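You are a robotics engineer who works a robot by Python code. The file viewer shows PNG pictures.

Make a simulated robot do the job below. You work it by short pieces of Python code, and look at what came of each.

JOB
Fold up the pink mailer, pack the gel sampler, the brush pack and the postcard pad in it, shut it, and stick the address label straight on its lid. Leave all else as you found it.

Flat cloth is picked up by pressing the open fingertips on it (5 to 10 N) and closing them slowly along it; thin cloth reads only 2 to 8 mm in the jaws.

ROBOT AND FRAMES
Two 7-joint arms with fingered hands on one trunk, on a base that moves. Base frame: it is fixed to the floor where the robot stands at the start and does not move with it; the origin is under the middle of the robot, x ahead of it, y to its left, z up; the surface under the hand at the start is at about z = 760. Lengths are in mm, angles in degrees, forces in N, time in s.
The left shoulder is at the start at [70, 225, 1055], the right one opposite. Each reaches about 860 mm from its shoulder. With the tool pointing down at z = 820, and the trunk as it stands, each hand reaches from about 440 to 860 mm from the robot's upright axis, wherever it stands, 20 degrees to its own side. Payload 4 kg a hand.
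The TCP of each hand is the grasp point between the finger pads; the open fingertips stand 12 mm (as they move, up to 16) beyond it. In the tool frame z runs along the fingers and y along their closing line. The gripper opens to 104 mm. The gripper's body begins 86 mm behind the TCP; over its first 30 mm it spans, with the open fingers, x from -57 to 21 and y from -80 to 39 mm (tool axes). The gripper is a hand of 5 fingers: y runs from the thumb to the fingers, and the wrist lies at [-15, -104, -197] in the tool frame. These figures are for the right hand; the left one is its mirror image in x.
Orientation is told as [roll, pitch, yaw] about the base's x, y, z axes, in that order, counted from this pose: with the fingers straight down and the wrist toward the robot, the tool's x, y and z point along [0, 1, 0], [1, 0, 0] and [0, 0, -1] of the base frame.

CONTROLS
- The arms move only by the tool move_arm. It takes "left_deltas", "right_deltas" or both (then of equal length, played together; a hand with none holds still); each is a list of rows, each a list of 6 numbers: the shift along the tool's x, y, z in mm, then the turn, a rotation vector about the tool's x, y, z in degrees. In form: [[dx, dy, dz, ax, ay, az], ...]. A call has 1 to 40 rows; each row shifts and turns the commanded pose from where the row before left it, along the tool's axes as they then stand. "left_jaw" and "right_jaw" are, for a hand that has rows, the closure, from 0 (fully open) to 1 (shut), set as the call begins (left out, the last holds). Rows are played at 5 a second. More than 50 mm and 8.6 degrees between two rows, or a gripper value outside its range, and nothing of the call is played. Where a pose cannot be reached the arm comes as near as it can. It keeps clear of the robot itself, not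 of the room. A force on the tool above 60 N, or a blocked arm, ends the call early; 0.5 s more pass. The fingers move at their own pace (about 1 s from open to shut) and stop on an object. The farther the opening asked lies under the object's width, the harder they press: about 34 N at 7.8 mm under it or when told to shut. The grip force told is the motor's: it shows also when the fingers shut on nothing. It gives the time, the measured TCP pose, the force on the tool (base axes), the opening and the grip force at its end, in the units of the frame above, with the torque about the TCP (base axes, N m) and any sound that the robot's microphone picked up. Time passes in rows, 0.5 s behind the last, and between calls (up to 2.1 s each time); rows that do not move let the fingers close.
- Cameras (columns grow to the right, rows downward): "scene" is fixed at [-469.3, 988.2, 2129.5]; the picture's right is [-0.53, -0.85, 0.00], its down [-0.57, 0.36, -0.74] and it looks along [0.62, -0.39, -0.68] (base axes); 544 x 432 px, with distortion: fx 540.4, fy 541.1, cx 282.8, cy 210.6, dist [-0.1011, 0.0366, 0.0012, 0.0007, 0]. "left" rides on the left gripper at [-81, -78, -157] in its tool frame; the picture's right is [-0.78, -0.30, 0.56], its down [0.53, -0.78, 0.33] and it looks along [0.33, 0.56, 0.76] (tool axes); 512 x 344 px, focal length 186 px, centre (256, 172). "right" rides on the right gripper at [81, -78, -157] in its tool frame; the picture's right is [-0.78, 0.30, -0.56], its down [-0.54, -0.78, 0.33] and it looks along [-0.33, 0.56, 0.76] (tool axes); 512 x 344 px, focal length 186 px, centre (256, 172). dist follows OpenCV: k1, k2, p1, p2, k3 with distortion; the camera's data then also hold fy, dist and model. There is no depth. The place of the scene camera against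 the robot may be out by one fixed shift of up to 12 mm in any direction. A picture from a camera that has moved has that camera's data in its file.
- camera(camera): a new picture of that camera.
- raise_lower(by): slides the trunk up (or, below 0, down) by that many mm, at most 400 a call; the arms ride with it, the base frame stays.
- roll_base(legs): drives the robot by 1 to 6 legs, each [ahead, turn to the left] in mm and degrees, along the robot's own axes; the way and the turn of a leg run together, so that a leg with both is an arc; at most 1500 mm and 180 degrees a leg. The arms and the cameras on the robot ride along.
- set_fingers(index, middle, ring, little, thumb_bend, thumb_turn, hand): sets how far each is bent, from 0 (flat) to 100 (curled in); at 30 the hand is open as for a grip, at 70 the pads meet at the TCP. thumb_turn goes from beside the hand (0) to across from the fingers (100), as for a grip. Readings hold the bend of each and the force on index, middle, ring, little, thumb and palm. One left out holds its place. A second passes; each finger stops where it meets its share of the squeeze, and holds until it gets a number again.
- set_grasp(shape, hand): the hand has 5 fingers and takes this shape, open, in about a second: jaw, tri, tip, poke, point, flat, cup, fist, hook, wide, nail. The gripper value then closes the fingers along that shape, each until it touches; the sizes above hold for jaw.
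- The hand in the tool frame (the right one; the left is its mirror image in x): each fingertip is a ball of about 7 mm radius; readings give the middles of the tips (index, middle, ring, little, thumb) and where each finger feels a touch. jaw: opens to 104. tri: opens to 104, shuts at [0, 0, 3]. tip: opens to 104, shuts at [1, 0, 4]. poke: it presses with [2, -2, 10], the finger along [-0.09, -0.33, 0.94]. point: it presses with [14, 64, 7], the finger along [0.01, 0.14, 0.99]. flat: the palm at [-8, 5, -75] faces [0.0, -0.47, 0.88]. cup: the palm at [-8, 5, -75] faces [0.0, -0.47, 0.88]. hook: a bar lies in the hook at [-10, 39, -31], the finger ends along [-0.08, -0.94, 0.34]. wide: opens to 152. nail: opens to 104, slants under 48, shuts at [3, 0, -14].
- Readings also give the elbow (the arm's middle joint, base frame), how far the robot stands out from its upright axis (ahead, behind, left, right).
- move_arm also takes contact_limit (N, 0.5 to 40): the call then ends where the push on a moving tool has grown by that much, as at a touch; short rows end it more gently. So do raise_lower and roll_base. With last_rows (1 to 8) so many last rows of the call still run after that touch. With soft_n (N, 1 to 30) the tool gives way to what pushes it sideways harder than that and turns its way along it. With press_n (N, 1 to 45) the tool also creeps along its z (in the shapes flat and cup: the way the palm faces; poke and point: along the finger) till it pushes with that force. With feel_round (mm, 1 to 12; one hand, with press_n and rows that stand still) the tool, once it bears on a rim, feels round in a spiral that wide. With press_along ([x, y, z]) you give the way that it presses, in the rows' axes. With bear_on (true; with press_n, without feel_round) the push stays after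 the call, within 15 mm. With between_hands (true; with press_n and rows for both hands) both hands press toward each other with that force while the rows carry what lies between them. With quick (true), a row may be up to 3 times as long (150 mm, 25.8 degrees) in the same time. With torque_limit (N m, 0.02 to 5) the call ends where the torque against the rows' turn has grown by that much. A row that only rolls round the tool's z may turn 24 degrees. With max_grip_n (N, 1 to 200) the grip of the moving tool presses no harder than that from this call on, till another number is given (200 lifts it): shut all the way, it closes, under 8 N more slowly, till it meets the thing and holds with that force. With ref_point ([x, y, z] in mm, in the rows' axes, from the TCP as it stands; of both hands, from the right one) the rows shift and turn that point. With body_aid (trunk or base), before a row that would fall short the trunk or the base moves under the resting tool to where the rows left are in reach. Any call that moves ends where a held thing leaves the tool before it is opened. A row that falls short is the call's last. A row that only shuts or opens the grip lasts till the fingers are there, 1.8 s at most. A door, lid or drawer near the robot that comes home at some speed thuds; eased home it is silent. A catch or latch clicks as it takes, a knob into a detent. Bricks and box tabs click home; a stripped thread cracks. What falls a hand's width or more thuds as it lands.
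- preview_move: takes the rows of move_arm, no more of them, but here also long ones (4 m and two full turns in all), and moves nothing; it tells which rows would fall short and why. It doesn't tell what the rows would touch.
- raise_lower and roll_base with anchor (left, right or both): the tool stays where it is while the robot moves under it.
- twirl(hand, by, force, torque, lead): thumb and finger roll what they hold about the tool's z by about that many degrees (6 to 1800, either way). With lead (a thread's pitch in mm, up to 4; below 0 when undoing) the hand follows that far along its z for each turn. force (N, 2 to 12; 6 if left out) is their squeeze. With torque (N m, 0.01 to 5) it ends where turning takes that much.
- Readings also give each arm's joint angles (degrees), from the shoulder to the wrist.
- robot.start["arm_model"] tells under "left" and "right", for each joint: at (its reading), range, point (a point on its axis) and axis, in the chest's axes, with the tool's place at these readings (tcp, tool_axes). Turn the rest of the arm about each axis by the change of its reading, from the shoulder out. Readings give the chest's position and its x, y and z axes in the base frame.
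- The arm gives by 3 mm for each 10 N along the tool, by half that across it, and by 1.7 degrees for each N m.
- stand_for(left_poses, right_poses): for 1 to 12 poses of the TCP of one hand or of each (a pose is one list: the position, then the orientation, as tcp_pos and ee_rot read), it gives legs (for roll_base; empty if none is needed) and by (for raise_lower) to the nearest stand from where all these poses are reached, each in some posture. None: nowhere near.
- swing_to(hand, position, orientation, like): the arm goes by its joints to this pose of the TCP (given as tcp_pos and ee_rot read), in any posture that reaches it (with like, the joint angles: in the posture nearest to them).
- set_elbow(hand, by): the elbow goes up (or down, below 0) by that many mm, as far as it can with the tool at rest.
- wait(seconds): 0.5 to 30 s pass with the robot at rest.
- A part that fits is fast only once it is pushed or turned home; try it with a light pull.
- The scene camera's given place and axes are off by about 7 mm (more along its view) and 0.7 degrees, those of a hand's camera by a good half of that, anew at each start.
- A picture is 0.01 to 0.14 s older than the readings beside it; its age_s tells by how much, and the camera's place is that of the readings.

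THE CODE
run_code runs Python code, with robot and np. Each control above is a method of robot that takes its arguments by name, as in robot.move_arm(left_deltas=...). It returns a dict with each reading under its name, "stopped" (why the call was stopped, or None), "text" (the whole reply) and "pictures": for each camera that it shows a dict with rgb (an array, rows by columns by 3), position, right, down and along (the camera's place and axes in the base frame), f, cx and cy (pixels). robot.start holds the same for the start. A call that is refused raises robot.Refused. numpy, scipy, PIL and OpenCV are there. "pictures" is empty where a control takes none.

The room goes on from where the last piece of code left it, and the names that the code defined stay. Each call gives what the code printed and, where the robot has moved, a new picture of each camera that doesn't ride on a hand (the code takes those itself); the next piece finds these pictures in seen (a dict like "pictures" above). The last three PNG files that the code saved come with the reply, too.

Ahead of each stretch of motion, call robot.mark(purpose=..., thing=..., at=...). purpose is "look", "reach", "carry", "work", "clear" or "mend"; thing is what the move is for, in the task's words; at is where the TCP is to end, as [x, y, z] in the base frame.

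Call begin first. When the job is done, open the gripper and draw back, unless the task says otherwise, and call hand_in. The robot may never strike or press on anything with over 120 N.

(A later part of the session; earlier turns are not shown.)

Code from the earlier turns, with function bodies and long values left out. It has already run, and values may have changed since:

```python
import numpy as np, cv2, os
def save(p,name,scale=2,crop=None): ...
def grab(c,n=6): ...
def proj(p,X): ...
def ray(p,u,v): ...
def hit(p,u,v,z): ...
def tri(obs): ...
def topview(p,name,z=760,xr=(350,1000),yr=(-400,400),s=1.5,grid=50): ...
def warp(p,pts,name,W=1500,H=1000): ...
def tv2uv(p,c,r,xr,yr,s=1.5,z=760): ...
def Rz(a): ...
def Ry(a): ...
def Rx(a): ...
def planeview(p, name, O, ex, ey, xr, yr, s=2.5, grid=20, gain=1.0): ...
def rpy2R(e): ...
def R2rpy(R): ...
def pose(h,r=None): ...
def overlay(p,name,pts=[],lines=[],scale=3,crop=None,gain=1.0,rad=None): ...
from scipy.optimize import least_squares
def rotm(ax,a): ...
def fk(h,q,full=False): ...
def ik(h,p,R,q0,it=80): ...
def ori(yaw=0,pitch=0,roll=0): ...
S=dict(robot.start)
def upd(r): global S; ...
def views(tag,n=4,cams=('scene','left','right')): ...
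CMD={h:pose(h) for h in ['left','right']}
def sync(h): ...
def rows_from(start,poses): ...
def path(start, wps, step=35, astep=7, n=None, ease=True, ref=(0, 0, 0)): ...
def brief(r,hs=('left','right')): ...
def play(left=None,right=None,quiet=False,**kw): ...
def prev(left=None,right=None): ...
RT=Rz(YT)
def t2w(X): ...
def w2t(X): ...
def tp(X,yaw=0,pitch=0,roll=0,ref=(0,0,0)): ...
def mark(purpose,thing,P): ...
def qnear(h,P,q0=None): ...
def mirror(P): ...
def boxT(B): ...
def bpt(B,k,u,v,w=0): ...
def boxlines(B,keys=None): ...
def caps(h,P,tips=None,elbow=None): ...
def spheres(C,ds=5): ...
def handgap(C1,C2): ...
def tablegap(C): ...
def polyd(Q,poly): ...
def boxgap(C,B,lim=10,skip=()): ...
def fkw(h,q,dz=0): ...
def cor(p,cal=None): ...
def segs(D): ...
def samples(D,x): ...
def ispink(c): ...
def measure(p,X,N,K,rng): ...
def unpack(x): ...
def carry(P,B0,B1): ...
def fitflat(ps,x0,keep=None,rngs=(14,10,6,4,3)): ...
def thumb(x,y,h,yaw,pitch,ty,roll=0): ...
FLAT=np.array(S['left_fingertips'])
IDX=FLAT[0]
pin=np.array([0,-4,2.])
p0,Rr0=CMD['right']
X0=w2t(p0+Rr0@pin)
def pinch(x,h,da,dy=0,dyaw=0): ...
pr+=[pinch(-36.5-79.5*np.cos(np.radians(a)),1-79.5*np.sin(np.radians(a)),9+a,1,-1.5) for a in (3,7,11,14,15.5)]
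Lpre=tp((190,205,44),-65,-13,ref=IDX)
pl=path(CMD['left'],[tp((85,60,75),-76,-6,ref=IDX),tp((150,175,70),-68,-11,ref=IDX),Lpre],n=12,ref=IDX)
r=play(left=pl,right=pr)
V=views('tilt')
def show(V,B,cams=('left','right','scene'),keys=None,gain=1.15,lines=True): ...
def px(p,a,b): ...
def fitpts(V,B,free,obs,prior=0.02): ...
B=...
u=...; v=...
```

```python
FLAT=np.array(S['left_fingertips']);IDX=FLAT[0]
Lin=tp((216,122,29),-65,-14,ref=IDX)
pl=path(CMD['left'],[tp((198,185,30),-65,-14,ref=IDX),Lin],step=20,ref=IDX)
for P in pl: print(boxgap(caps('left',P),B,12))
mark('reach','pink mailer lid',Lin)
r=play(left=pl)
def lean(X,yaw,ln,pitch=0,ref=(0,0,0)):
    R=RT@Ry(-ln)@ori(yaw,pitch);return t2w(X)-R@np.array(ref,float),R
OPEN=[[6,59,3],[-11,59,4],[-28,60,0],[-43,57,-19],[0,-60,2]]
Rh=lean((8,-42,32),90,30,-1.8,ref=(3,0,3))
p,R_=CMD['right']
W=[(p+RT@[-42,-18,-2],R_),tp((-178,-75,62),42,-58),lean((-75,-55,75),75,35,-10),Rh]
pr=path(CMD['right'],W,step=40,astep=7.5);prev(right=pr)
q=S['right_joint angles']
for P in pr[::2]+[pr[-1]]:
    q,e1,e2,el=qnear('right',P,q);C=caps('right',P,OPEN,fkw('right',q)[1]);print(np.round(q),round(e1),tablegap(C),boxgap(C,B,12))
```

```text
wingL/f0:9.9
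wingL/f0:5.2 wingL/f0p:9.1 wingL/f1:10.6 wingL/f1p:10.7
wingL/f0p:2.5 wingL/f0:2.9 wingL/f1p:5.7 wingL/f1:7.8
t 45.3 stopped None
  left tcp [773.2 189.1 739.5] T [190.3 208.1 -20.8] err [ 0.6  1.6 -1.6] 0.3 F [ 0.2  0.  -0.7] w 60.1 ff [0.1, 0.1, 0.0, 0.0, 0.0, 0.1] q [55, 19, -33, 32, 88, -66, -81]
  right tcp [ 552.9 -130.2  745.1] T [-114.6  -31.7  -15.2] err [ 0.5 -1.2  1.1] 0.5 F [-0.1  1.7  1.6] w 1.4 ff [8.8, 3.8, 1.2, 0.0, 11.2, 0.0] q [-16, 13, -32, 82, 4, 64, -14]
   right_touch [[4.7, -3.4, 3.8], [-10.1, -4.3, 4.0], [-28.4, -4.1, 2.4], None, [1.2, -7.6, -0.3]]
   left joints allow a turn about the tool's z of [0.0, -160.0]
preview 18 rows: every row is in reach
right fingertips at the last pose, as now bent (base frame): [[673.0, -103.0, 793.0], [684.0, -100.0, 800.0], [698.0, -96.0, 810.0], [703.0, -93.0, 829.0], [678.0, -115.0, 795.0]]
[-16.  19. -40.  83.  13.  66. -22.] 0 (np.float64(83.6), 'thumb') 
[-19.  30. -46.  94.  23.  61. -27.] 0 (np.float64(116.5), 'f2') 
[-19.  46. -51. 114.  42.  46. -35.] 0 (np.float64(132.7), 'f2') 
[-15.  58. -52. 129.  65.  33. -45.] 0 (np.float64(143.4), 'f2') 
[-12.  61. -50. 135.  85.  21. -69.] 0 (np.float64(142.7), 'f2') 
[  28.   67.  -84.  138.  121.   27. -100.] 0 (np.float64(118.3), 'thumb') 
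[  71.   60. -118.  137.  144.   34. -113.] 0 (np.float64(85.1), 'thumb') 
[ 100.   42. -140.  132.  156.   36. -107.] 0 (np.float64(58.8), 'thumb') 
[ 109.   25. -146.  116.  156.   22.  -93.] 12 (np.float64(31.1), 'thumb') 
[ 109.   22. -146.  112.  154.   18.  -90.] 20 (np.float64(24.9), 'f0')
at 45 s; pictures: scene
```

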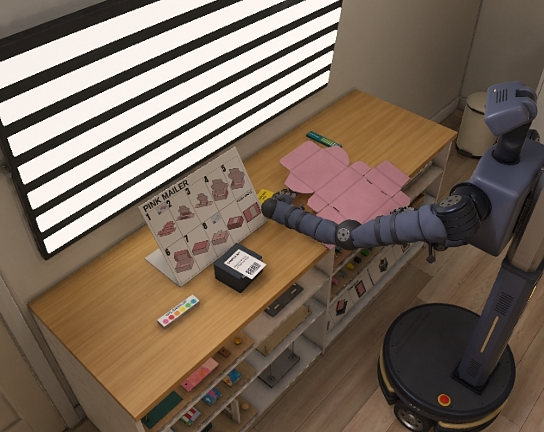

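```python
Rh=lean((4,-42,40),90,30,-1.8,ref=(3,0,3))
for q0 in ([30,45,-50,110,60,-30,-20],[20,30,-30,110,70,-40,-30]):
    qh=qnear('right',Rh,q0);print(np.round(qh[0]),qh[1],qh[3])
qh=qh[0]
Pret=tp((-170,-62,20),33,-76)
qr=qnear('right',Pret)[0];print(np.round(qr))
for s in np.linspace(0,1,11):
    P,e=fkw('right',qr+(qh-qr)*s);C=caps('right',P,OPEN,e);print(np.round(w2t(P[0])),tablegap(C),boxgap(C,B,25))
```

```text
[ 44.  40. -62. 113.  52. -51. -37.] 1.4228607195221903e-13 [ 258.67085362 -423.82565195 -184.726731  ]
[ 36.  36. -52. 113.  51. -56. -43.] 2.4293912300207066e-13 [ 241.64965223 -406.98022867 -216.02331854]
[-26.  33. -39. 106.  24.  49. -17.]
[-170.  -62.   20.] (np.float64(124.6), 'f2') 
[-135.  -46.   12.] (np.float64(90.6), 'f2') front/thumb:23.1
[-104.  -32.    6.] (np.float64(65.4), 'f2') front/thumb:5.5 front/thenar:18.1
[-78. -20.   2.] (np.float64(47.4), 'f1') front/thumb:-7.5 front/thenar:1
[-56. -11.   1.] (np.float64(26.2), 'thumb') front/thumb:-7.3 front/thenar:1.6
[-38.  -5.   2.] (np.float64(6.9), 'thumb') base/thumb:7.8 base/thenar:16.8 front/thumb:-6.3 front/thenar:5.5
[-23.  -3.   6.] (np.float64(-7.2), 'thumb') base/thumb:-8 base/thenar:13.2 base/f0:21.5 base/f1:24.2 front/thumb:-3.9 front/thenar:12.5
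[-12.  -6.  11.] (np.float64(-7.2), 'thumb') base/thumb:-7.1 base/f0:17.9 base/f1:21.1 base/thenar:22.5 front/thumb:15.2 front/thenar:23.9
[ -4. -13.  19.] (np.float64(-7.2), 'thumb') base/thumb:-7.3 base/f0:16.6 base/f1:20.4
[  2. -25.  30.] (np.float64(10.3), 'thumb') base/thumb:0.7 base/f0:18.1 base/f1:22.1
[  5. -42.  44.] (np.float64(32.9), 'f0') base/thumb:21.8 base/f0:22.8
at 45 s; pictures: none, as the robot has not moved
```

```python
def sim(h,pp,tips=None,Bx=None,lim=12,other=None,every=1,skip=()):
    q=S[h+'_joint angles']
    for i,P in enumerate(pp):
        C_=np.array(S['chest axes']).T;c=np.array(S['chest position'])
        q,e1,e2,el=ik(h,C_.T@(P[0]-c),C_.T@P[1],q,it=16)
        if i%every and i<len(pp)-1: continue
        C=caps(h,P,tips,c+C_@el);g=tablegap(C);b=Bx[i] if isinstance(Bx,list) else Bx
        o=''
        if other is not None: o=handgap(C,other[i] if isinstance(other,list) and isinstance(other[0],list) else other)
        print(i,np.round(w2t(P[0])).astype(int),np.round(q).astype(int),'e%.0f'%(e1+e2),'tab %g %s'%g,boxgap(C,b,lim,skip) if b else '',('hands %g %s %s'%o) if o else '')
p,R_=CMD['right']
W=[(p+RT@[-36,-16,0],RT@ori(27,-86)),tp((-165,-55,75),22,-55),tp((-110,-45,100),30,-30),lean((-35,-42,75),62,26,-5),Rh]
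pr=path(CMD['right'],W,step=42,astep=7.8);prev(right=pr);sim('right',pr,OPEN,B,15)
```

```text
preview 21 rows: right hand would fall short: row 9, 10, 11 (row 9: the arm would meet the robot's body; short by 3.0 mm and 1.0 degrees; another posture of the arm reaches the last pose; with body_aid the robot looks for a place from which the rows are in reach)
right fingertips at the last pose, as now bent (base frame): [[669.0, -104.0, 801.0], [680.0, -101.0, 808.0], [694.0, -97.0, 819.0], [700.0, -94.0, 837.0], [674.0, -116.0, 803.0]]
0 [-126  -35  -16] [-18  14 -33  83   6  64 -14] e0 tab 79.6 thumb  
1 [-146  -44  -16] [-21  16 -34  86   9  65 -11] e0 tab 98 f2  
2 [-154  -49  -13] [-25  18 -34  92  13  59 -12] e0 tab 101.3 f2  
3 [-159  -51    6] [-30  21 -32 103  16  47 -16] e0 tab 108.6 f2  
4 [-162  -53   33] [-36  21 -29 115  21  33 -22] e0 tab 121.9 f2  
5 [-164  -55   59] [-42  18 -26 126  24  19 -29] e0 tab 136.4 f2  
6 [-165  -55   75] [-46  11 -22 135  26   4 -34] e0 tab 143.7 f1  
7 [-158  -53   85] [-45   6 -19 141  24 -13 -34] e0 tab 141.4 f1  
8 [-141  -50   93] [-39   0 -18 143  18 -31 -29] e12 tab 134.7 f1  
9 [-122  -47   99] [-29  -1 -18 143  12 -49 -21] e23 tab 126.9 f1  
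10 [-106  -45  100] [-19   2 -19 143  10 -61 -15] e11 tab 120.1 f1  
11 [-92 -44  98] [-12   8 -20 142  13 -63 -14] e0 tab 109.7 thumb  
12 [-77 -43  94] [ -6  13 -22 139  17 -64 -16] e0 tab 93.6 thumb  
13 [-62 -42  88] [  0  17 -24 136  21 -64 -18] e0 tab 77.9 thumb  
14 [-49 -42  82] [  5  20 -27 132  25 -64 -21] e0 tab 63.9 thumb  
15 [-36 -42  76] [ 10  23 -29 129  28 -64 -25] e0 tab 53.4 thumb  
16 [-25 -42  69] [ 15  26 -32 125  34 -64 -30] e0 tab 46.7 thumb  
17 [-15 -42  62] [ 19  28 -35 122  39 -63 -35] e0 tab 43 thumb  
18 [ -5 -42  54] [ 24  30 -38 118  44 -63 -41] e0 tab 38.9 thumb  
19 [  2 -42  48] [ 27  30 -41 115  48 -63 -46] e0 tab 35.4 thumb  
20 [  5 -42  44] [ 29  31 -43 113  49 -63 -49] e0 tab 32.9 f0
at 45 s; pictures: scene
```

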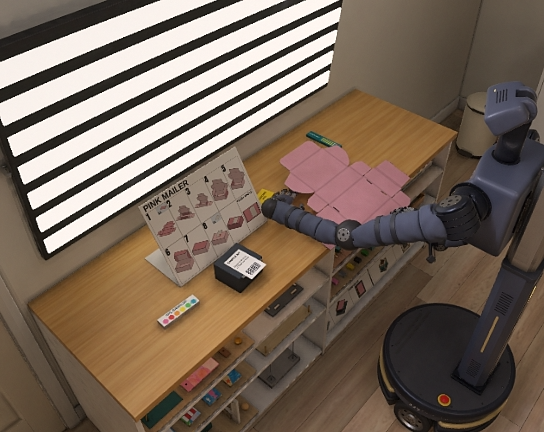

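```python
W=[(p+RT@[-32,-14,0],RT@ori(27,-88)),tp((-150,-50,48),26,-73),tp((-100,-45,72),30,-48),lean((-38,-42,66),58,30,-8),Rh]
pr=[CMD['right']]+path(CMD['right'],W,step=42,astep=7.8);r=prev(right=pr);sim('right',pr,OPEN,B,20,every=2)
if 'every row' in r['text']:
    mark('reach','pink mailer base',Rh)
    r=play(right=pr,right_jaw=0.0);print(r['right_fingertips'])
    V=views('rhover');show(V,B)
```

```text
preview 20 rows: every row is in reach
right fingertips at the last pose, as now bent (base frame): [[669.0, -104.0, 801.0], [680.0, -101.0, 808.0], [694.0, -97.0, 818.0], [699.0, -94.0, 837.0], [674.0, -116.0, 802.0]]
0 [-115  -31  -16] [-16  14 -33  82   5  64 -15] e0 tab 66.7 thumb  
2 [-144  -42  -16] [-20  16 -35  84  10  67 -12] e0 tab 97.3 f2  
4 [-150  -50   36] [-30  22 -32 108  17  43 -17] e0 tab 116.9 thumb  
6 [-136  -48   63] [-34  21 -26 125  25  15 -24] e0 tab 115.2 thumb  
8 [-101  -45   72] [-29  12 -19 133  25 -18 -24] e0 tab 93.9 thumb  
10 [-77 -44  71] [-19  16 -20 133  22 -32 -23] e0 tab 70.2 thumb  
12 [-54 -42  69] [ -7  21 -24 131  22 -44 -24] e0 tab 49.9 thumb  
14 [-34 -42  65] [  6  25 -30 128  27 -54 -28] e0 tab 38.4 thumb  
16 [-14 -42  57] [ 18  30 -36 122  39 -58 -36] e0 tab 36.1 thumb  
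18 [  2 -42  47] [ 28  31 -42 115  48 -61 -46] e0 tab 34.2 thumb  
19 [  5 -42  44] [ 30  32 -44 113  50 -62 -48] e0 tab 32.9 f0  
t 54.7 stopped None
  left tcp [773.2 189.3 739.4] T [190.3 208.3 -20.9] err [ 0.6  1.8 -1.7] 0.3 F [ 0.4 -0.7 -0.9] w 60.4 ff [0.4, 0.0, 0.0, 0.0, 0.0, 0.0] q [55, 20, -33, 32, 88, -66, -81]
  right tcp [ 669.9 -104.   805.9] T [  4.9 -41.3  45.6] err [-0.2  0.8  1.5] 0.4 F [ 0.4  0.3 -0.2] w 98.2 ff [0.0, 0.0, 0.0, 0.1, 0.0, 0.0] q [30, 32, -45, 113, 50, -62, -48]
   left_touch [[-11.6, 78.4, -55.7], None, None, None, None]
   right joints allow a turn about the tool's z of [80.0, -220.0]
[[5.9, 57.6, 2.7], [-9.9, 58.2, 4.2], [-28.5, 58.6, 0.2], [-43.1, 57.2, -18.9], [-0.6, -60.2, 2.2]]
at 55 s; pictures: scene, a.png, b.png, c.png
```

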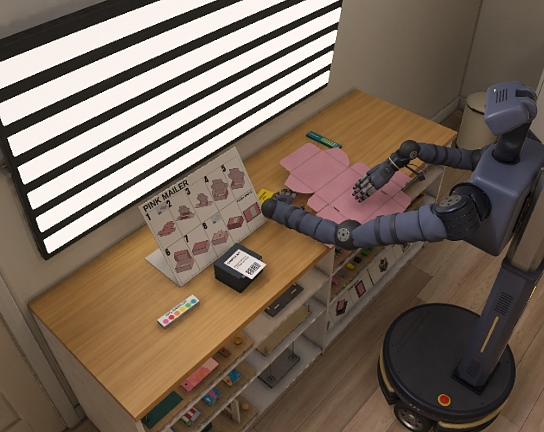

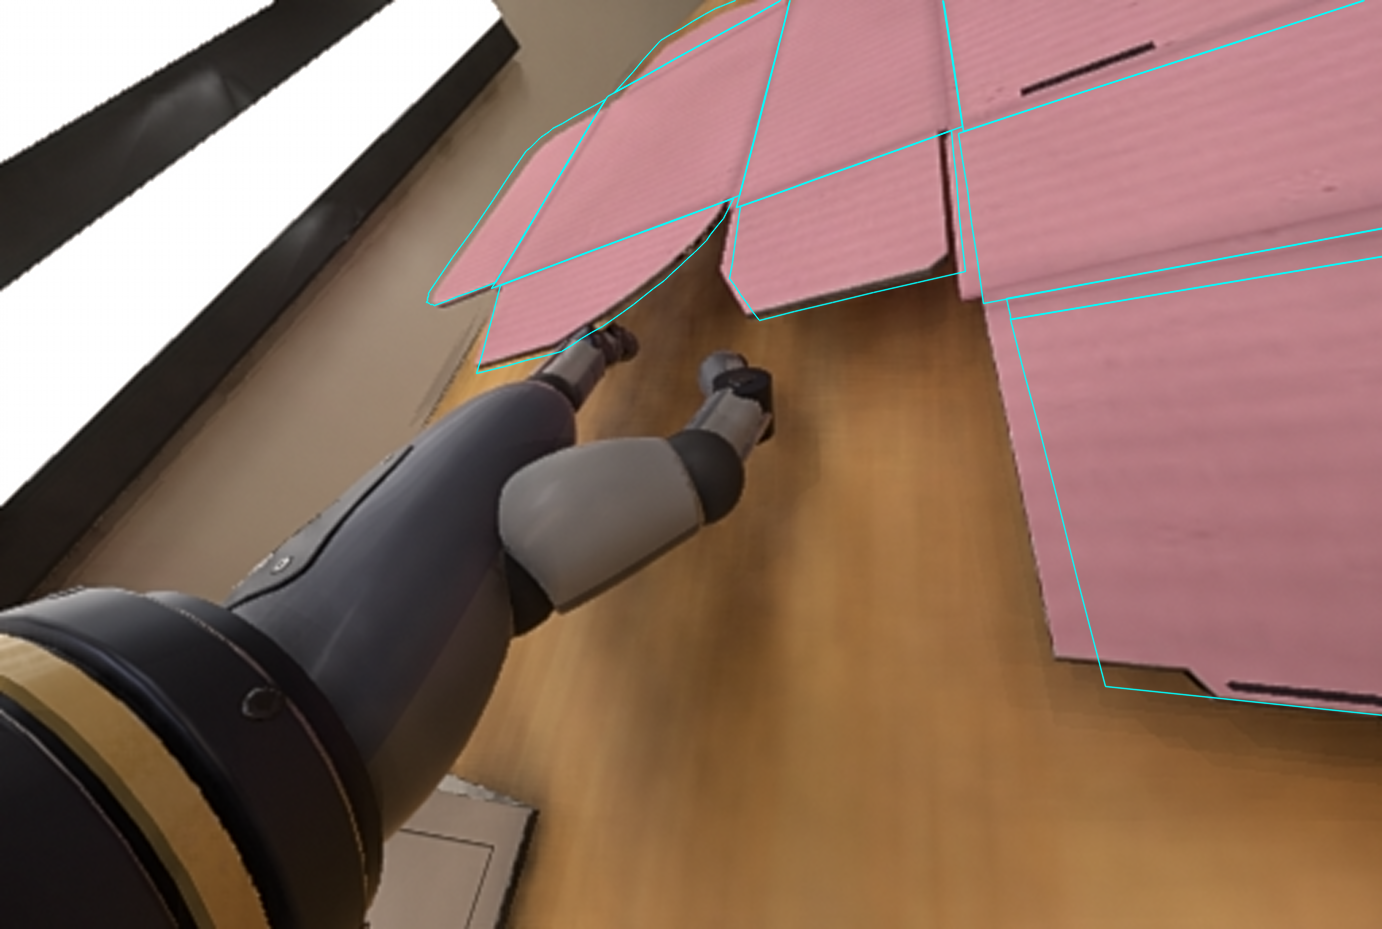

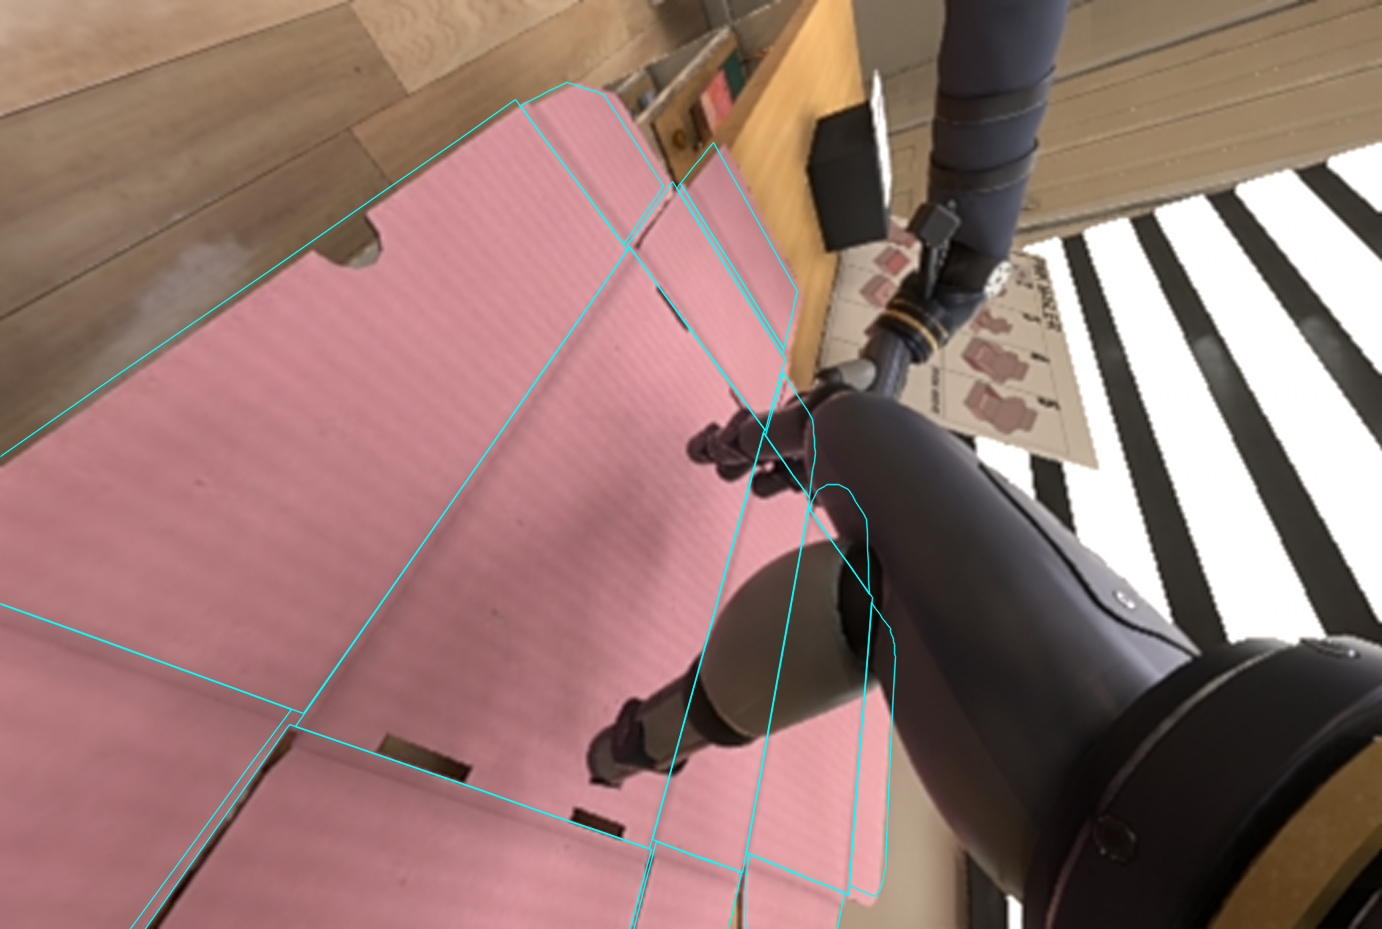

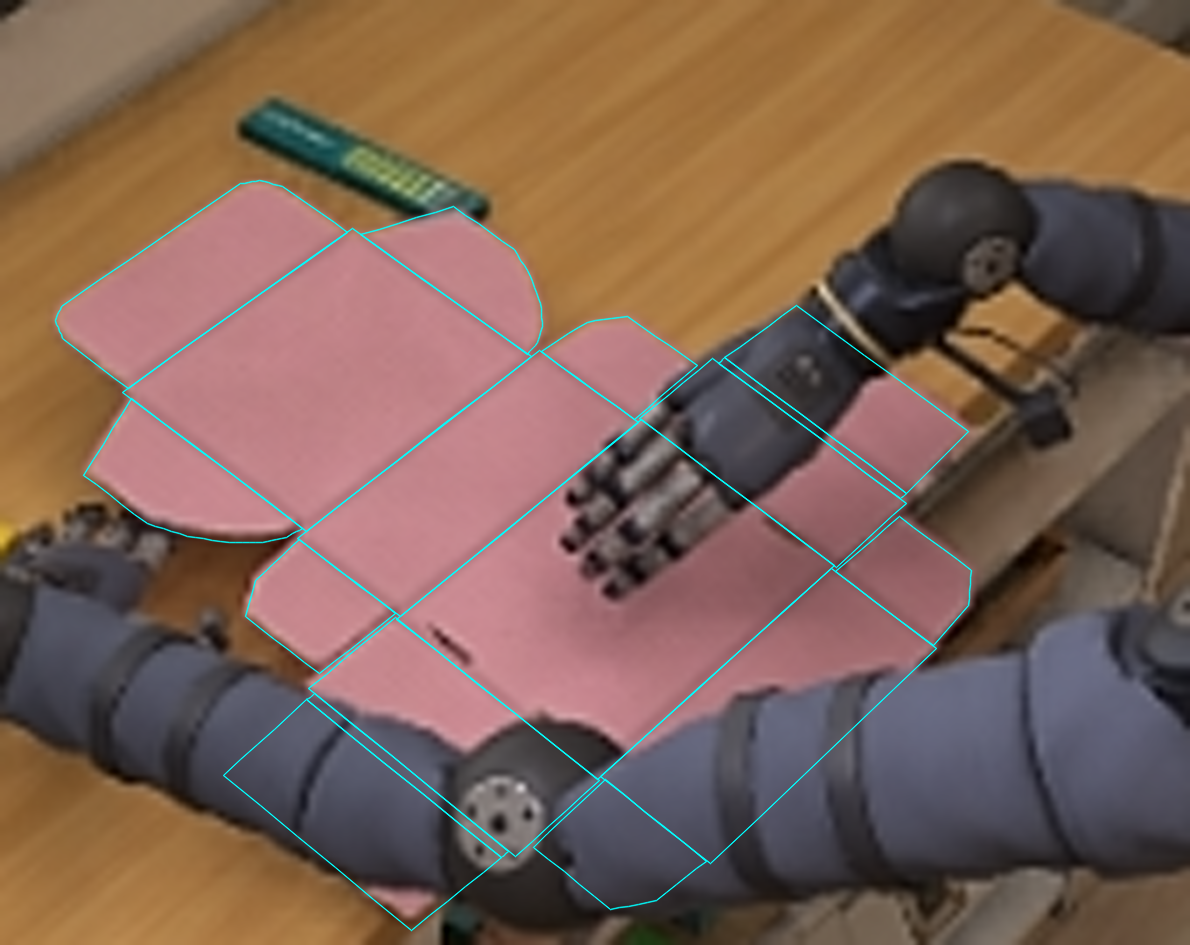

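```python
Rd=lean((12,-42,11),90,30,-1.8,ref=(3,0,3))
L2=tp((216,118,43),-66,-25,ref=IDX)
mark('work','pink mailer base',Rd)
r=play(right=path(CMD['right'],[Rd],n=6),left=path(CMD['left'],[L2],n=4,ref=IDX))
dn=lambda h:(CMD[h][1].T@[0,0,-1.]).tolist()
r=play(right=[Rd]*4,press_n=22,press_along=dn('right'),bear_on=True);print(r['right_fingertips'])
B=dict(x=14.5,y=-11,z=2,yaw=0,back=17,lid=5,wingL=5)
V=views('pressed');show(V,B)
```

```text
t 56.4 stopped None
  left tcp [781.8 177.5 737. ] T [195.  194.5 -23.3] err [-0.5  1.4 -2.3] 0.3 F [ 0.2 -0.1 -1.9] w 59.8 ff [1.5, 0.0, 0.0, 0.1, 0.0, 0.0] q [57, 16, -25, 19, 96, -68, -97]
  right tcp [ 676.1 -101.5  779. ] T [ 11.6 -40.7  18.7] err [-1.5  1.4  3.6] 0.4 F [-1.9  0.3  5.6] w 103.2 ff [2.8, 0.0, 0.0, 0.1, 2.5, 0.1] q [29, 31, -46, 109, 49, -58, -51]
   left_touch [[-13.7, 80.2, -51.4], None, None, None, None]
   right_touch [[7.2, 57.4, 7.5], None, None, None, [1.7, -61.4, 6.9]]
   left joints allow a turn about the tool's z of [0.0, -180.0]
   right joints allow a turn about the tool's z of [70.0, -220.0]
t 57.7 stopped None
  left tcp [781.3 177.7 738.1] T [194.6 194.9 -22.2] err [-0.9  1.7 -1.2] 0.3 F [ 0.1  0.9 -1.7] w 60.1 ff [1.9, 0.0, 0.1, 0.1, 0.0, 0.0] q [57, 16, -25, 20, 96, -68, -97]
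  right tcp [ 677.8 -100.7  770.6] T [ 13.4 -40.5  10.3] err [ 0.3  1.6 -4.8] 0.9 F [-2.5  0.7 19.4] w 97.7 ff [8.0, 0.0, 0.0, 0.0, 10.6, 0.1] q [28, 31, -46, 108, 49, -56, -52]
   left_mean force [0.24, 0.54, -2.16]
   left_touch [[-15.0, 87.5, -41.8], None, None, None, None]
   right_mean force [-1.53, -1.17, 12.37]
   right_still pressing with 22
   right_touch [[8.9, 61.6, 6.7], None, None, None, [0.7, -67.7, 6.1]]
   right joints allow a turn about the tool's z of [70.0, -220.0]
[[4.1, 58.7, 3.0], [-9.9, 58.2, 4.2], [-28.5, 58.6, 0.2], [-43.1, 57.2, -18.9], [-2.0, -61.6, 1.0]]
at 63 s; pictures: scene, a.png, b.png, c.png
```

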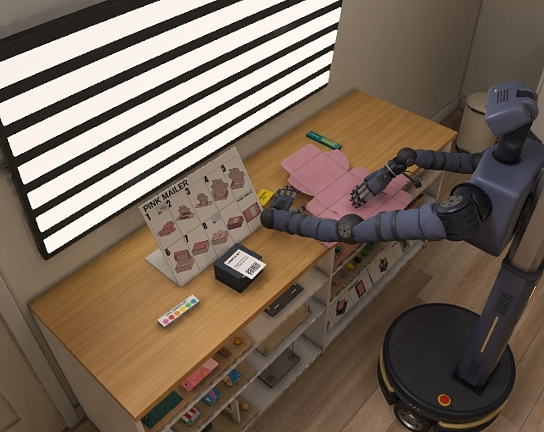

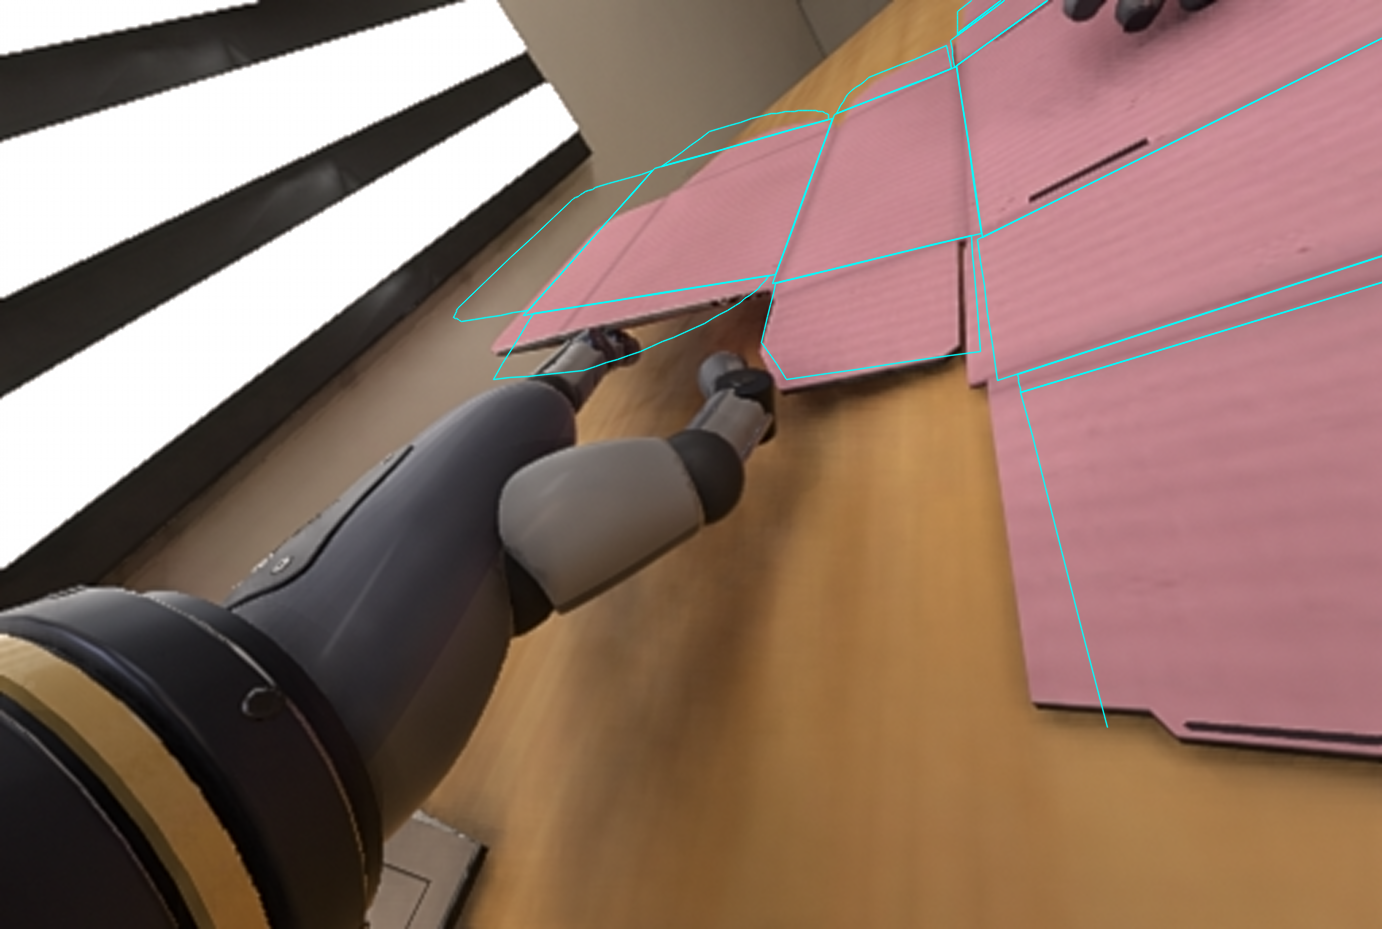

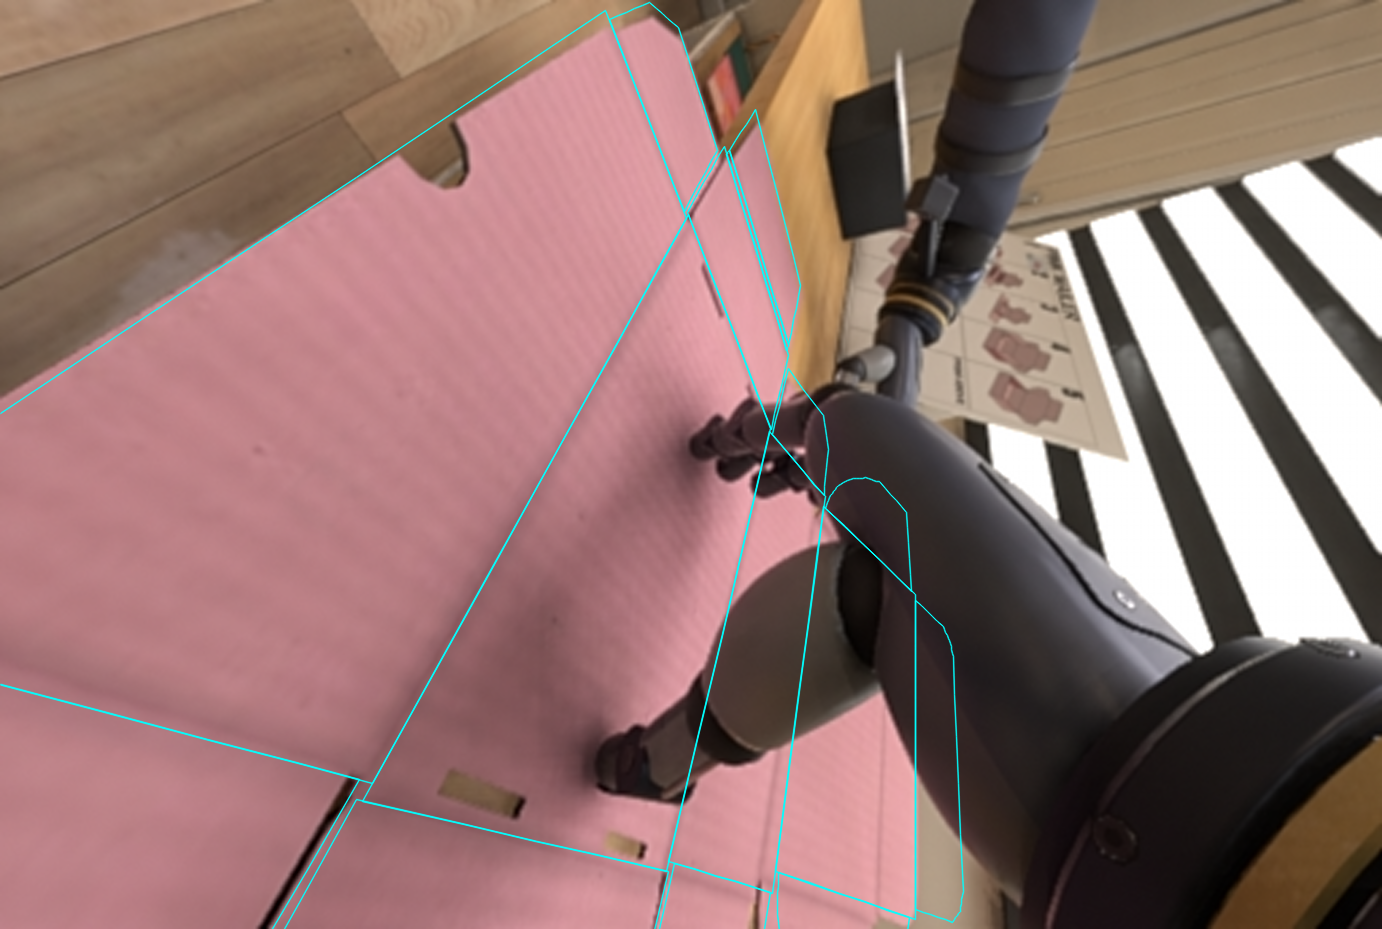

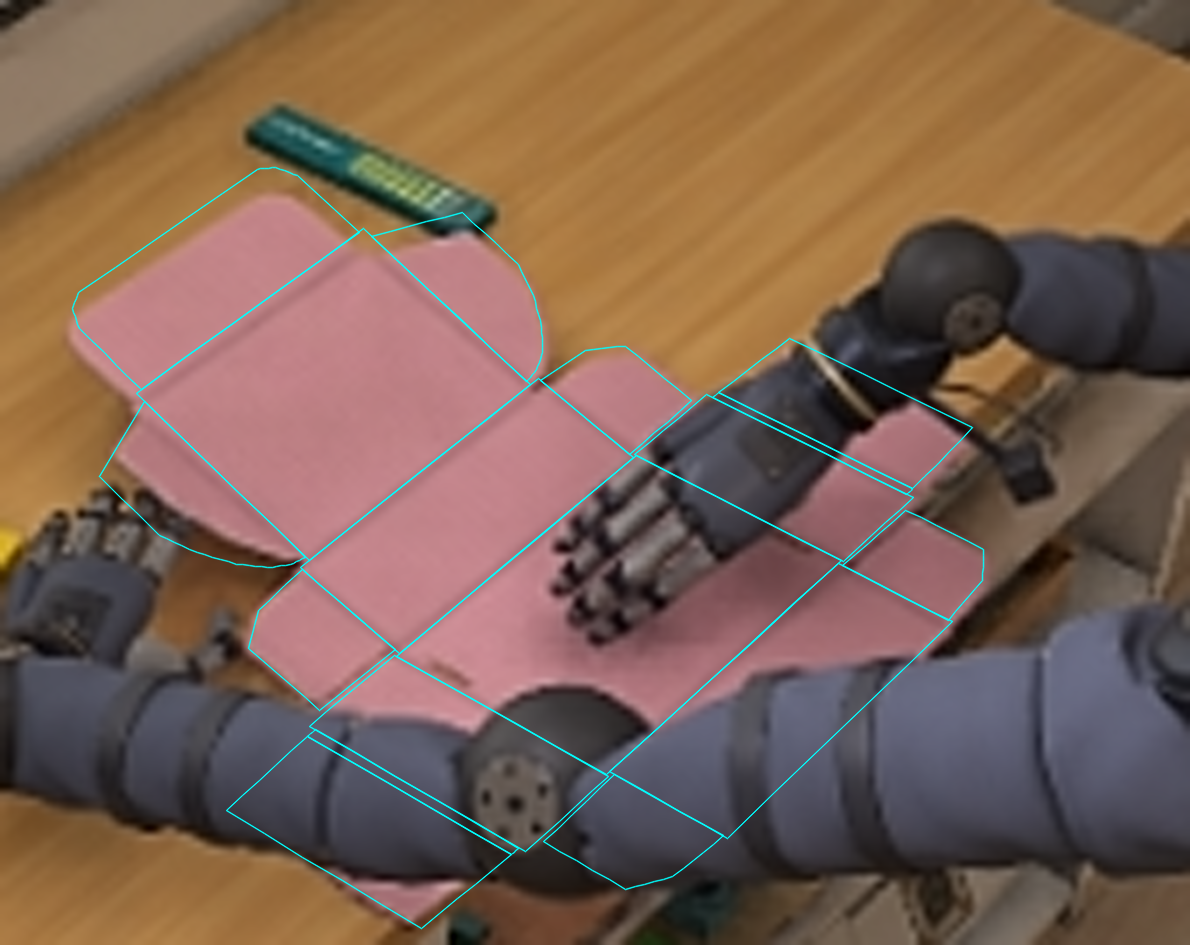

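```python
B=fitpts(V,B,['x','y','yaw','back','lid','wingL'],[('left','earBL',124,174,784,388),('left','earBL',73,174,960,347),('left','innerL',63,263.5,1035,704),('left','sideL',70.3,186,969,384),('left','lid',144,102,770,291),
('right','front',-142.4,11,458,120),('right','front',-142.4,-11,400,156),('right','base',-50,-109,440,793),('right','base',-22,-109,517,817),
('scene','lid',275.5,-102,366,258),('scene','lid',275.5,102,137,404),('scene','wingR',248,-165,467,234),('scene','wingL',248,165,116,455),('scene','back',141.4,-105,535,388)])
show(V,B,cams=('left',));print(S['left_fingertips']);print(np.round(w2t(pose('left')[0]+np.array(S['left_fingertips'])@pose('left')[1].T)));print(boxgap(caps('left',pose('left')),B,12))
```

```text
{'x': 15.5, 'y': -12.1, 'yaw': -1.5, 'back': 10.8, 'lid': 4.9, 'wingL': 28.6} res [-1.4, 1.1, -1.2, 2.5, 0.5, -0.5, 0.2, -1.0, 0.3, -0.4, 0.5, -1.3, 0.4, -1.4, 0.2, 0.5, 0.6, 1.0, -0.4, -1.4, -0.9, 0.7, -0.4, -0.5, -0.8, -0.4, 0.2, 0.1]
[[-10.9, 94.5, -22.8], [10.6, 105.8, -19.0], [32.6, 97.7, -24.4], [54.2, 73.1, -33.3], [-49.2, 32.8, -39.6]]
[[216. 121.  38.]
 [240. 119.  39.]
 [256. 137.  41.]
 [265. 169.  39.]
 [155. 163.  27.]]
earBL/thumb:11.9 wingL/f0:2.6 wingL/f1:6.7
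at 63 s; pictures: a.png
```

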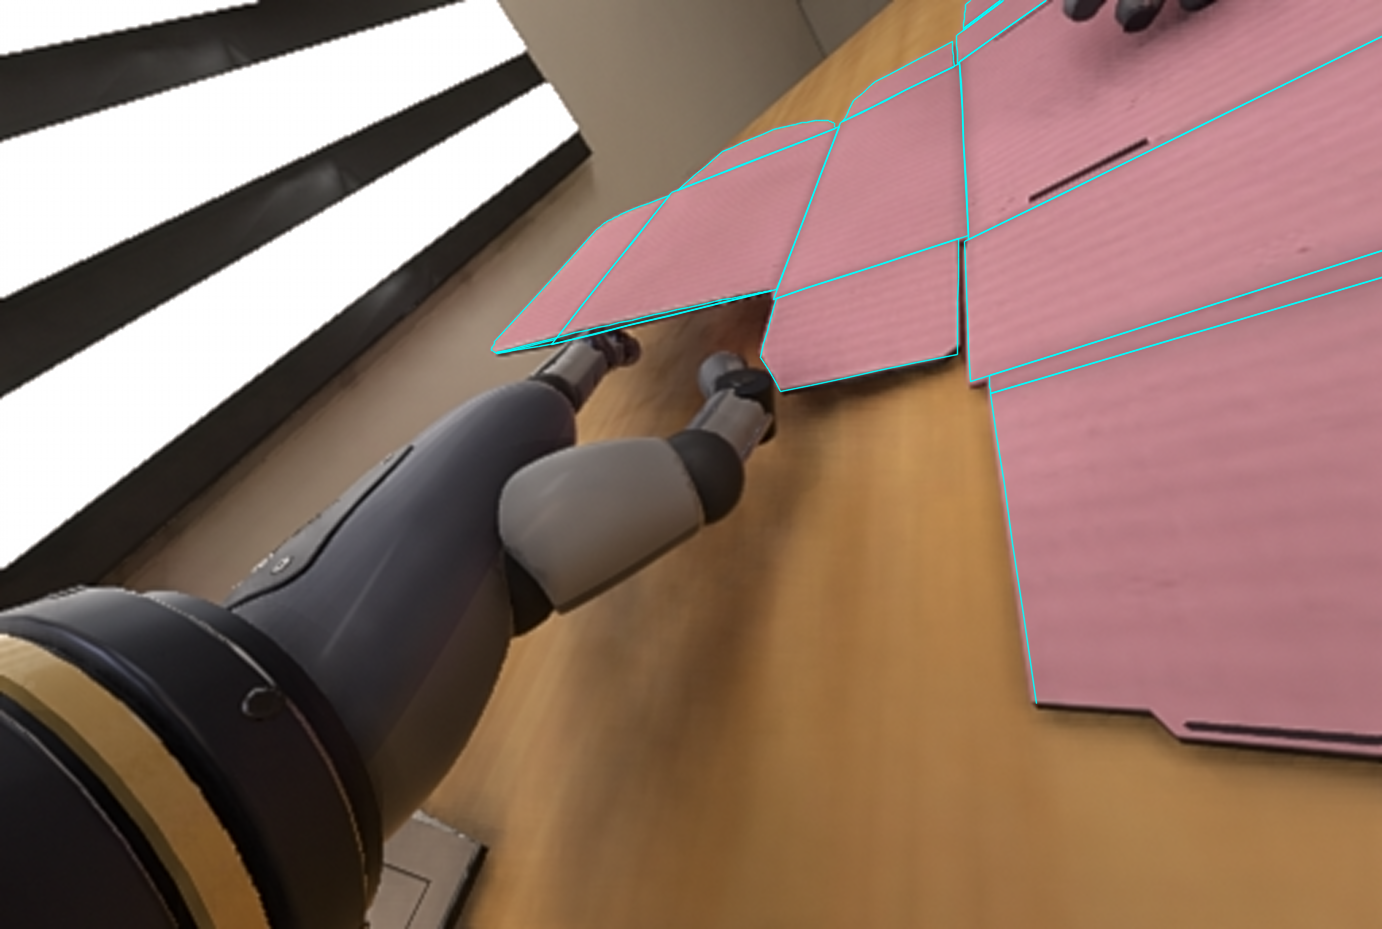

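```python
IDX=np.array([-11.9,96.8,-25.5])
def lidpush(a,r_,v,yaw,pitch,lid=4,roll=0):
    Bk=dict(B,back=a,lid=lid,wingL=18);X=w2t(bpt(Bk,'lid',69+r_,v,-9.5));return tp(X,yaw,pitch,roll,ref=IDX),Bk
K=[(15,130,114,-67,-15),(24,122,101,-69,-14),(38,114,96,-74,-15),(55,106,94,-82,-17),(75,100,94,-91,-19),(97,97,94,-97,-20)]
from scipy.interpolate import interp1d
def lidpath(K,n):
    K=np.array(K,float);f=interp1d(np.arange(len(K)),K,axis=0);return zip(*[lidpush(*f(s)) for s in np.linspace(0,len(K)-1,n)])
pl,Bs=lidpath(K,16);pl=path(CMD['left'],[pl[0]],n=3,ref=IDX)[:-1]+list(pl);Bs=[B]*2+list(Bs)
prev(left=pl);sim('left',pl,FLAT,Bs,8,other=caps('right',pose('right')),every=2)
for a in (100,110,120,125): print(a,boxgap(caps('right',pose('right')),dict(B,back=a,lid=5,wingL=18),30,skip=('base','sideR','front')))
```

```text
preview 18 rows: every row is in reach
left fingertips at the last pose, as now bent (base frame): [[709.0, 38.0, 856.0], [733.0, 29.0, 857.0], [753.0, 42.0, 858.0], [769.0, 72.0, 858.0], [659.0, 94.0, 851.0]]
0 [194 189 -21] [ 57  16 -27  22  93 -68 -92] e0 tab 21.4 thumb wingL/f0:-2.8 wingL/f1:5.4 wingL/f0p:6.6 hands 167 thumb f2
2 [192 181 -19] [ 56  16 -30  29  86 -67 -83] e0 tab 19.4 f1 lid/f0:6.5 earBL/thumb:2.6 wingL/f0p:-3.5 wingL/f0:-0.7 wingL/f1p:4.2 hands 157.1 thumb f2
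4 [185 174  -7] [ 54  17 -31  36  85 -68 -79] e0 tab 30.2 f1 lid/f0:0.9 earBL/thumb:6.9 wingL/f0p:-7.9 wingL/f0:-4.3 wingL/f1p:0.7 wingL/f1:6.4 hands 146.8 thumb f3
6 [177 169   5] [ 54  18 -32  40  85 -70 -77] e0 tab 42.8 f1 lid/f0:-1.5 wingL/f0p:-9.5 wingL/f0:-6 wingL/f1p:0.2 wingL/f1:6.7 hands 138.1 thumb f3
8 [169 166  18] [ 54  19 -32  42  87 -73 -78] e0 tab 56.2 f1 lid/f0:-2.5 wingL/f0p:-8.9 wingL/f0:-5.3 wingL/f1p:3.2 hands 132.2 thumb f3
10 [159 165  29] [ 55  20 -32  41  89 -78 -82] e0 tab 69 thumb lid/f0:-2.2 wingL/f0p:-3.8 wingL/f0:-2.2 wingL/palm:6.4 hands 127.4 f0 f3
12 [147 164  37] [ 56  20 -33  40  92 -82 -86] e0 tab 77.8 thumb lid/f0:-1.1 wingL/f0:-1.1 wingL/f0p:1.5 hands 112.8 f0 f3
14 [134 162  42] [ 58  19 -35  38  95 -87 -90] e0 tab 82.9 thumb lid/f0:0.3 wingL/f0:0.4 hands 98.1 f0 f3
16 [114 161  44] [ 56  22 -36  43  98 -89 -90] e0 tab 85.4 thumb lid/f0:0.3 wingL/f0:1.6 hands 83.9 f0 f3
17 [105 160  43] [ 55  22 -38  45  99 -90 -91] e0 tab 84.3 thumb lid/f0:0.3 wingL/f0:1.9 hands 77.3 f0 f3
100 back/f3:29
110 back/f3:18.8 back/f3p:29.4 back/f2:29.6 lid/palm:17.9 lid/f3:20.6 lid/f3p:21.1 lid/flange:21.6 tuck/flange:24.8 wingR/flange:21.5
120 back/f3:7.8 back/f3p:20.2 back/f2:22.2 back/f2p:23.3 lid/flange:-11.6 lid/palm:-2.8 lid/f3p:2.3 lid/f3:6.3 lid/f2p:17.8 lid/f2:22.1 tuck/flange:-8.8 wingR/flange:-11.8 wingR/palm:15.5
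125 back/f3:1.8 back/f2:16.6 back/f3p:17.4 back/f2p:17.6 lid/flange:-28.5 lid/palm:-13.3 lid/f3p:-8.6 lid/f3:-2.3 lid/f2p:7.3 lid/f2:14.4 lid/stalk:23.4 lid/f1p:24.3 lid/thenar:26.6 tuck/flange:-24.2 tuck/stalk:25.4 tuck/palm:29.8 wingR/flange:-28.8 wingR/palm:8.5 wingR/stalk:23.3
at 66 s; pictures: scene
```

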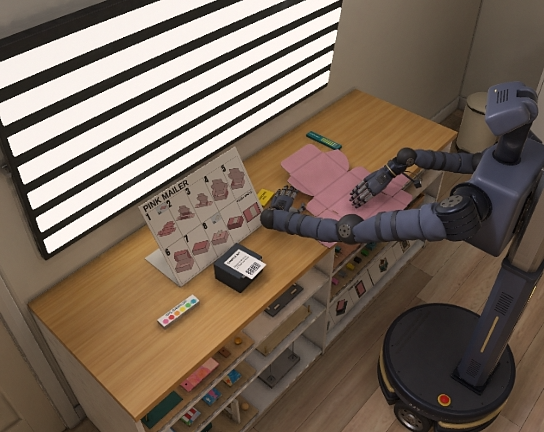

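```python
K=[(15,131,114,-66,-19),(24,124,102,-66,-22),(38,116,96,-72,-25),(55,107,94,-81,-25),(75,100,94,-91,-23),(100,97,94,-97,-21)]
pl,Bs=lidpath(K,16);pl=path(CMD['left'],[pl[0]],n=3,ref=IDX)[:-1]+list(pl);Bs=[B]*2+list(Bs)
r=prev(left=pl);sim('left',pl,FLAT,Bs,6,every=2)
if 'every row' in r['text']:
    mark('work','pink mailer back wall',pl[-1])
    r=play(left=pl+[pl[-1]]*2);print(r['left_fingertips'])
    B.update(back=100,lid=4,wingL=18);V=views('back100');show(V,B)
```

```text
preview 18 rows: every row is in reach
left fingertips at the last pose, as now bent (base frame): [[704.0, 36.0, 856.0], [728.0, 28.0, 857.0], [748.0, 41.0, 858.0], [764.0, 71.0, 858.0], [654.0, 92.0, 850.0]]
0 [195 188 -22] [ 56  15 -26  21  93 -68 -94] e0 tab 20 thumb wingL/f0:-2.8 wingL/f1:5.2 
2 [193 178 -25] [ 55  15 -27  27  89 -66 -87] e0 tab 16.5 thumb earBL/thumb:-1.6 wingL/f0p:-0.7 wingL/f0:1.8 
4 [186 168 -16] [ 51  17 -26  36  89 -66 -83] e0 tab 25.5 thumb lid/f0:1.2 earBL/thumb:0.4 wingL/f0p:-3.1 wingL/f0:-0.5 
6 [178 161  -6] [ 49  17 -25  39  89 -68 -83] e0 tab 36.2 thumb lid/f0:-0.8 earBL/thumb:5.3 wingL/f0p:-4.1 wingL/f0:-1.6 
8 [170 157   5] [ 50  17 -24  39  91 -72 -86] e0 tab 47.3 thenar lid/f0:-1.6 wingL/f0p:-3.2 wingL/f0:-1.8 
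10 [160 157  17] [ 52  17 -25  37  92 -78 -89] e0 tab 60 thenar lid/f0:-1.5 wingL/f0:-1.5 wingL/f0p:-0.8 
12 [147 157  28] [ 55  17 -26  35  93 -83 -91] e0 tab 70.8 thumb lid/f0:-0.7 wingL/f0:-0.8 wingL/f0p:3.2 
14 [134 158  36] [ 57  17 -30  33  94 -89 -94] e0 tab 78.3 thumb lid/f0:0.3 wingL/f0:0.5 
16 [111 159  41] [ 54  21 -33  43  96 -90 -91] e0 tab 83.4 thumb lid/f0:0.3 wingL/f0:1.6 
17 [ 99 160  41] [ 53  22 -34  46  98 -91 -90] e0 tab 82.8 thumb lid/f0:0.3 wingL/f0:1.9 
t 72.3 stopped None
  left tcp [699.5 116.7 801.9] T [ 98.4 160.8  41.6] err [-0.9  1.3  0.6] 0.9 F [ 1.8 -0.7  0.5] w 62.5 ff [2.0, 0.0, 0.0, 0.0, 0.0, 0.1] q [52, 22, -33, 47, 97, -91, -89]
  right tcp [ 678.1 -100.2  771.7] T [ 13.9 -40.1  11.4] err [ 0.8  2.  -3.7] 1.3 F [-1.3  0.6 21.6] w 92.4 ff [11.2, 0.1, 0.0, 0.1, 10.4, 0.0] q [28, 31, -46, 108, 49, -55, -52]
   left_mean force [1.49, 0.75, 1.27]
   left_touch [[-14.0, 96.8, -23.9], None, None, None, None]
   right_mean force [-0.58, 1.63, 21.08]
   right_still pressing with 22
   right_touch [[10.1, 63.3, 7.9], None, None, None, [1.3, -66.9, 7.3]]
   left joints allow a turn about the tool's z of [30.0, -250.0]
[[-9.0, 97.1, -26.6], [10.6, 105.8, -19.0], [32.6, 97.7, -24.4], [54.2, 73.1, -33.3], [-49.2, 31.7, -40.1]]
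at 78 s; pictures: scene, a.png, b.png, c.png
```

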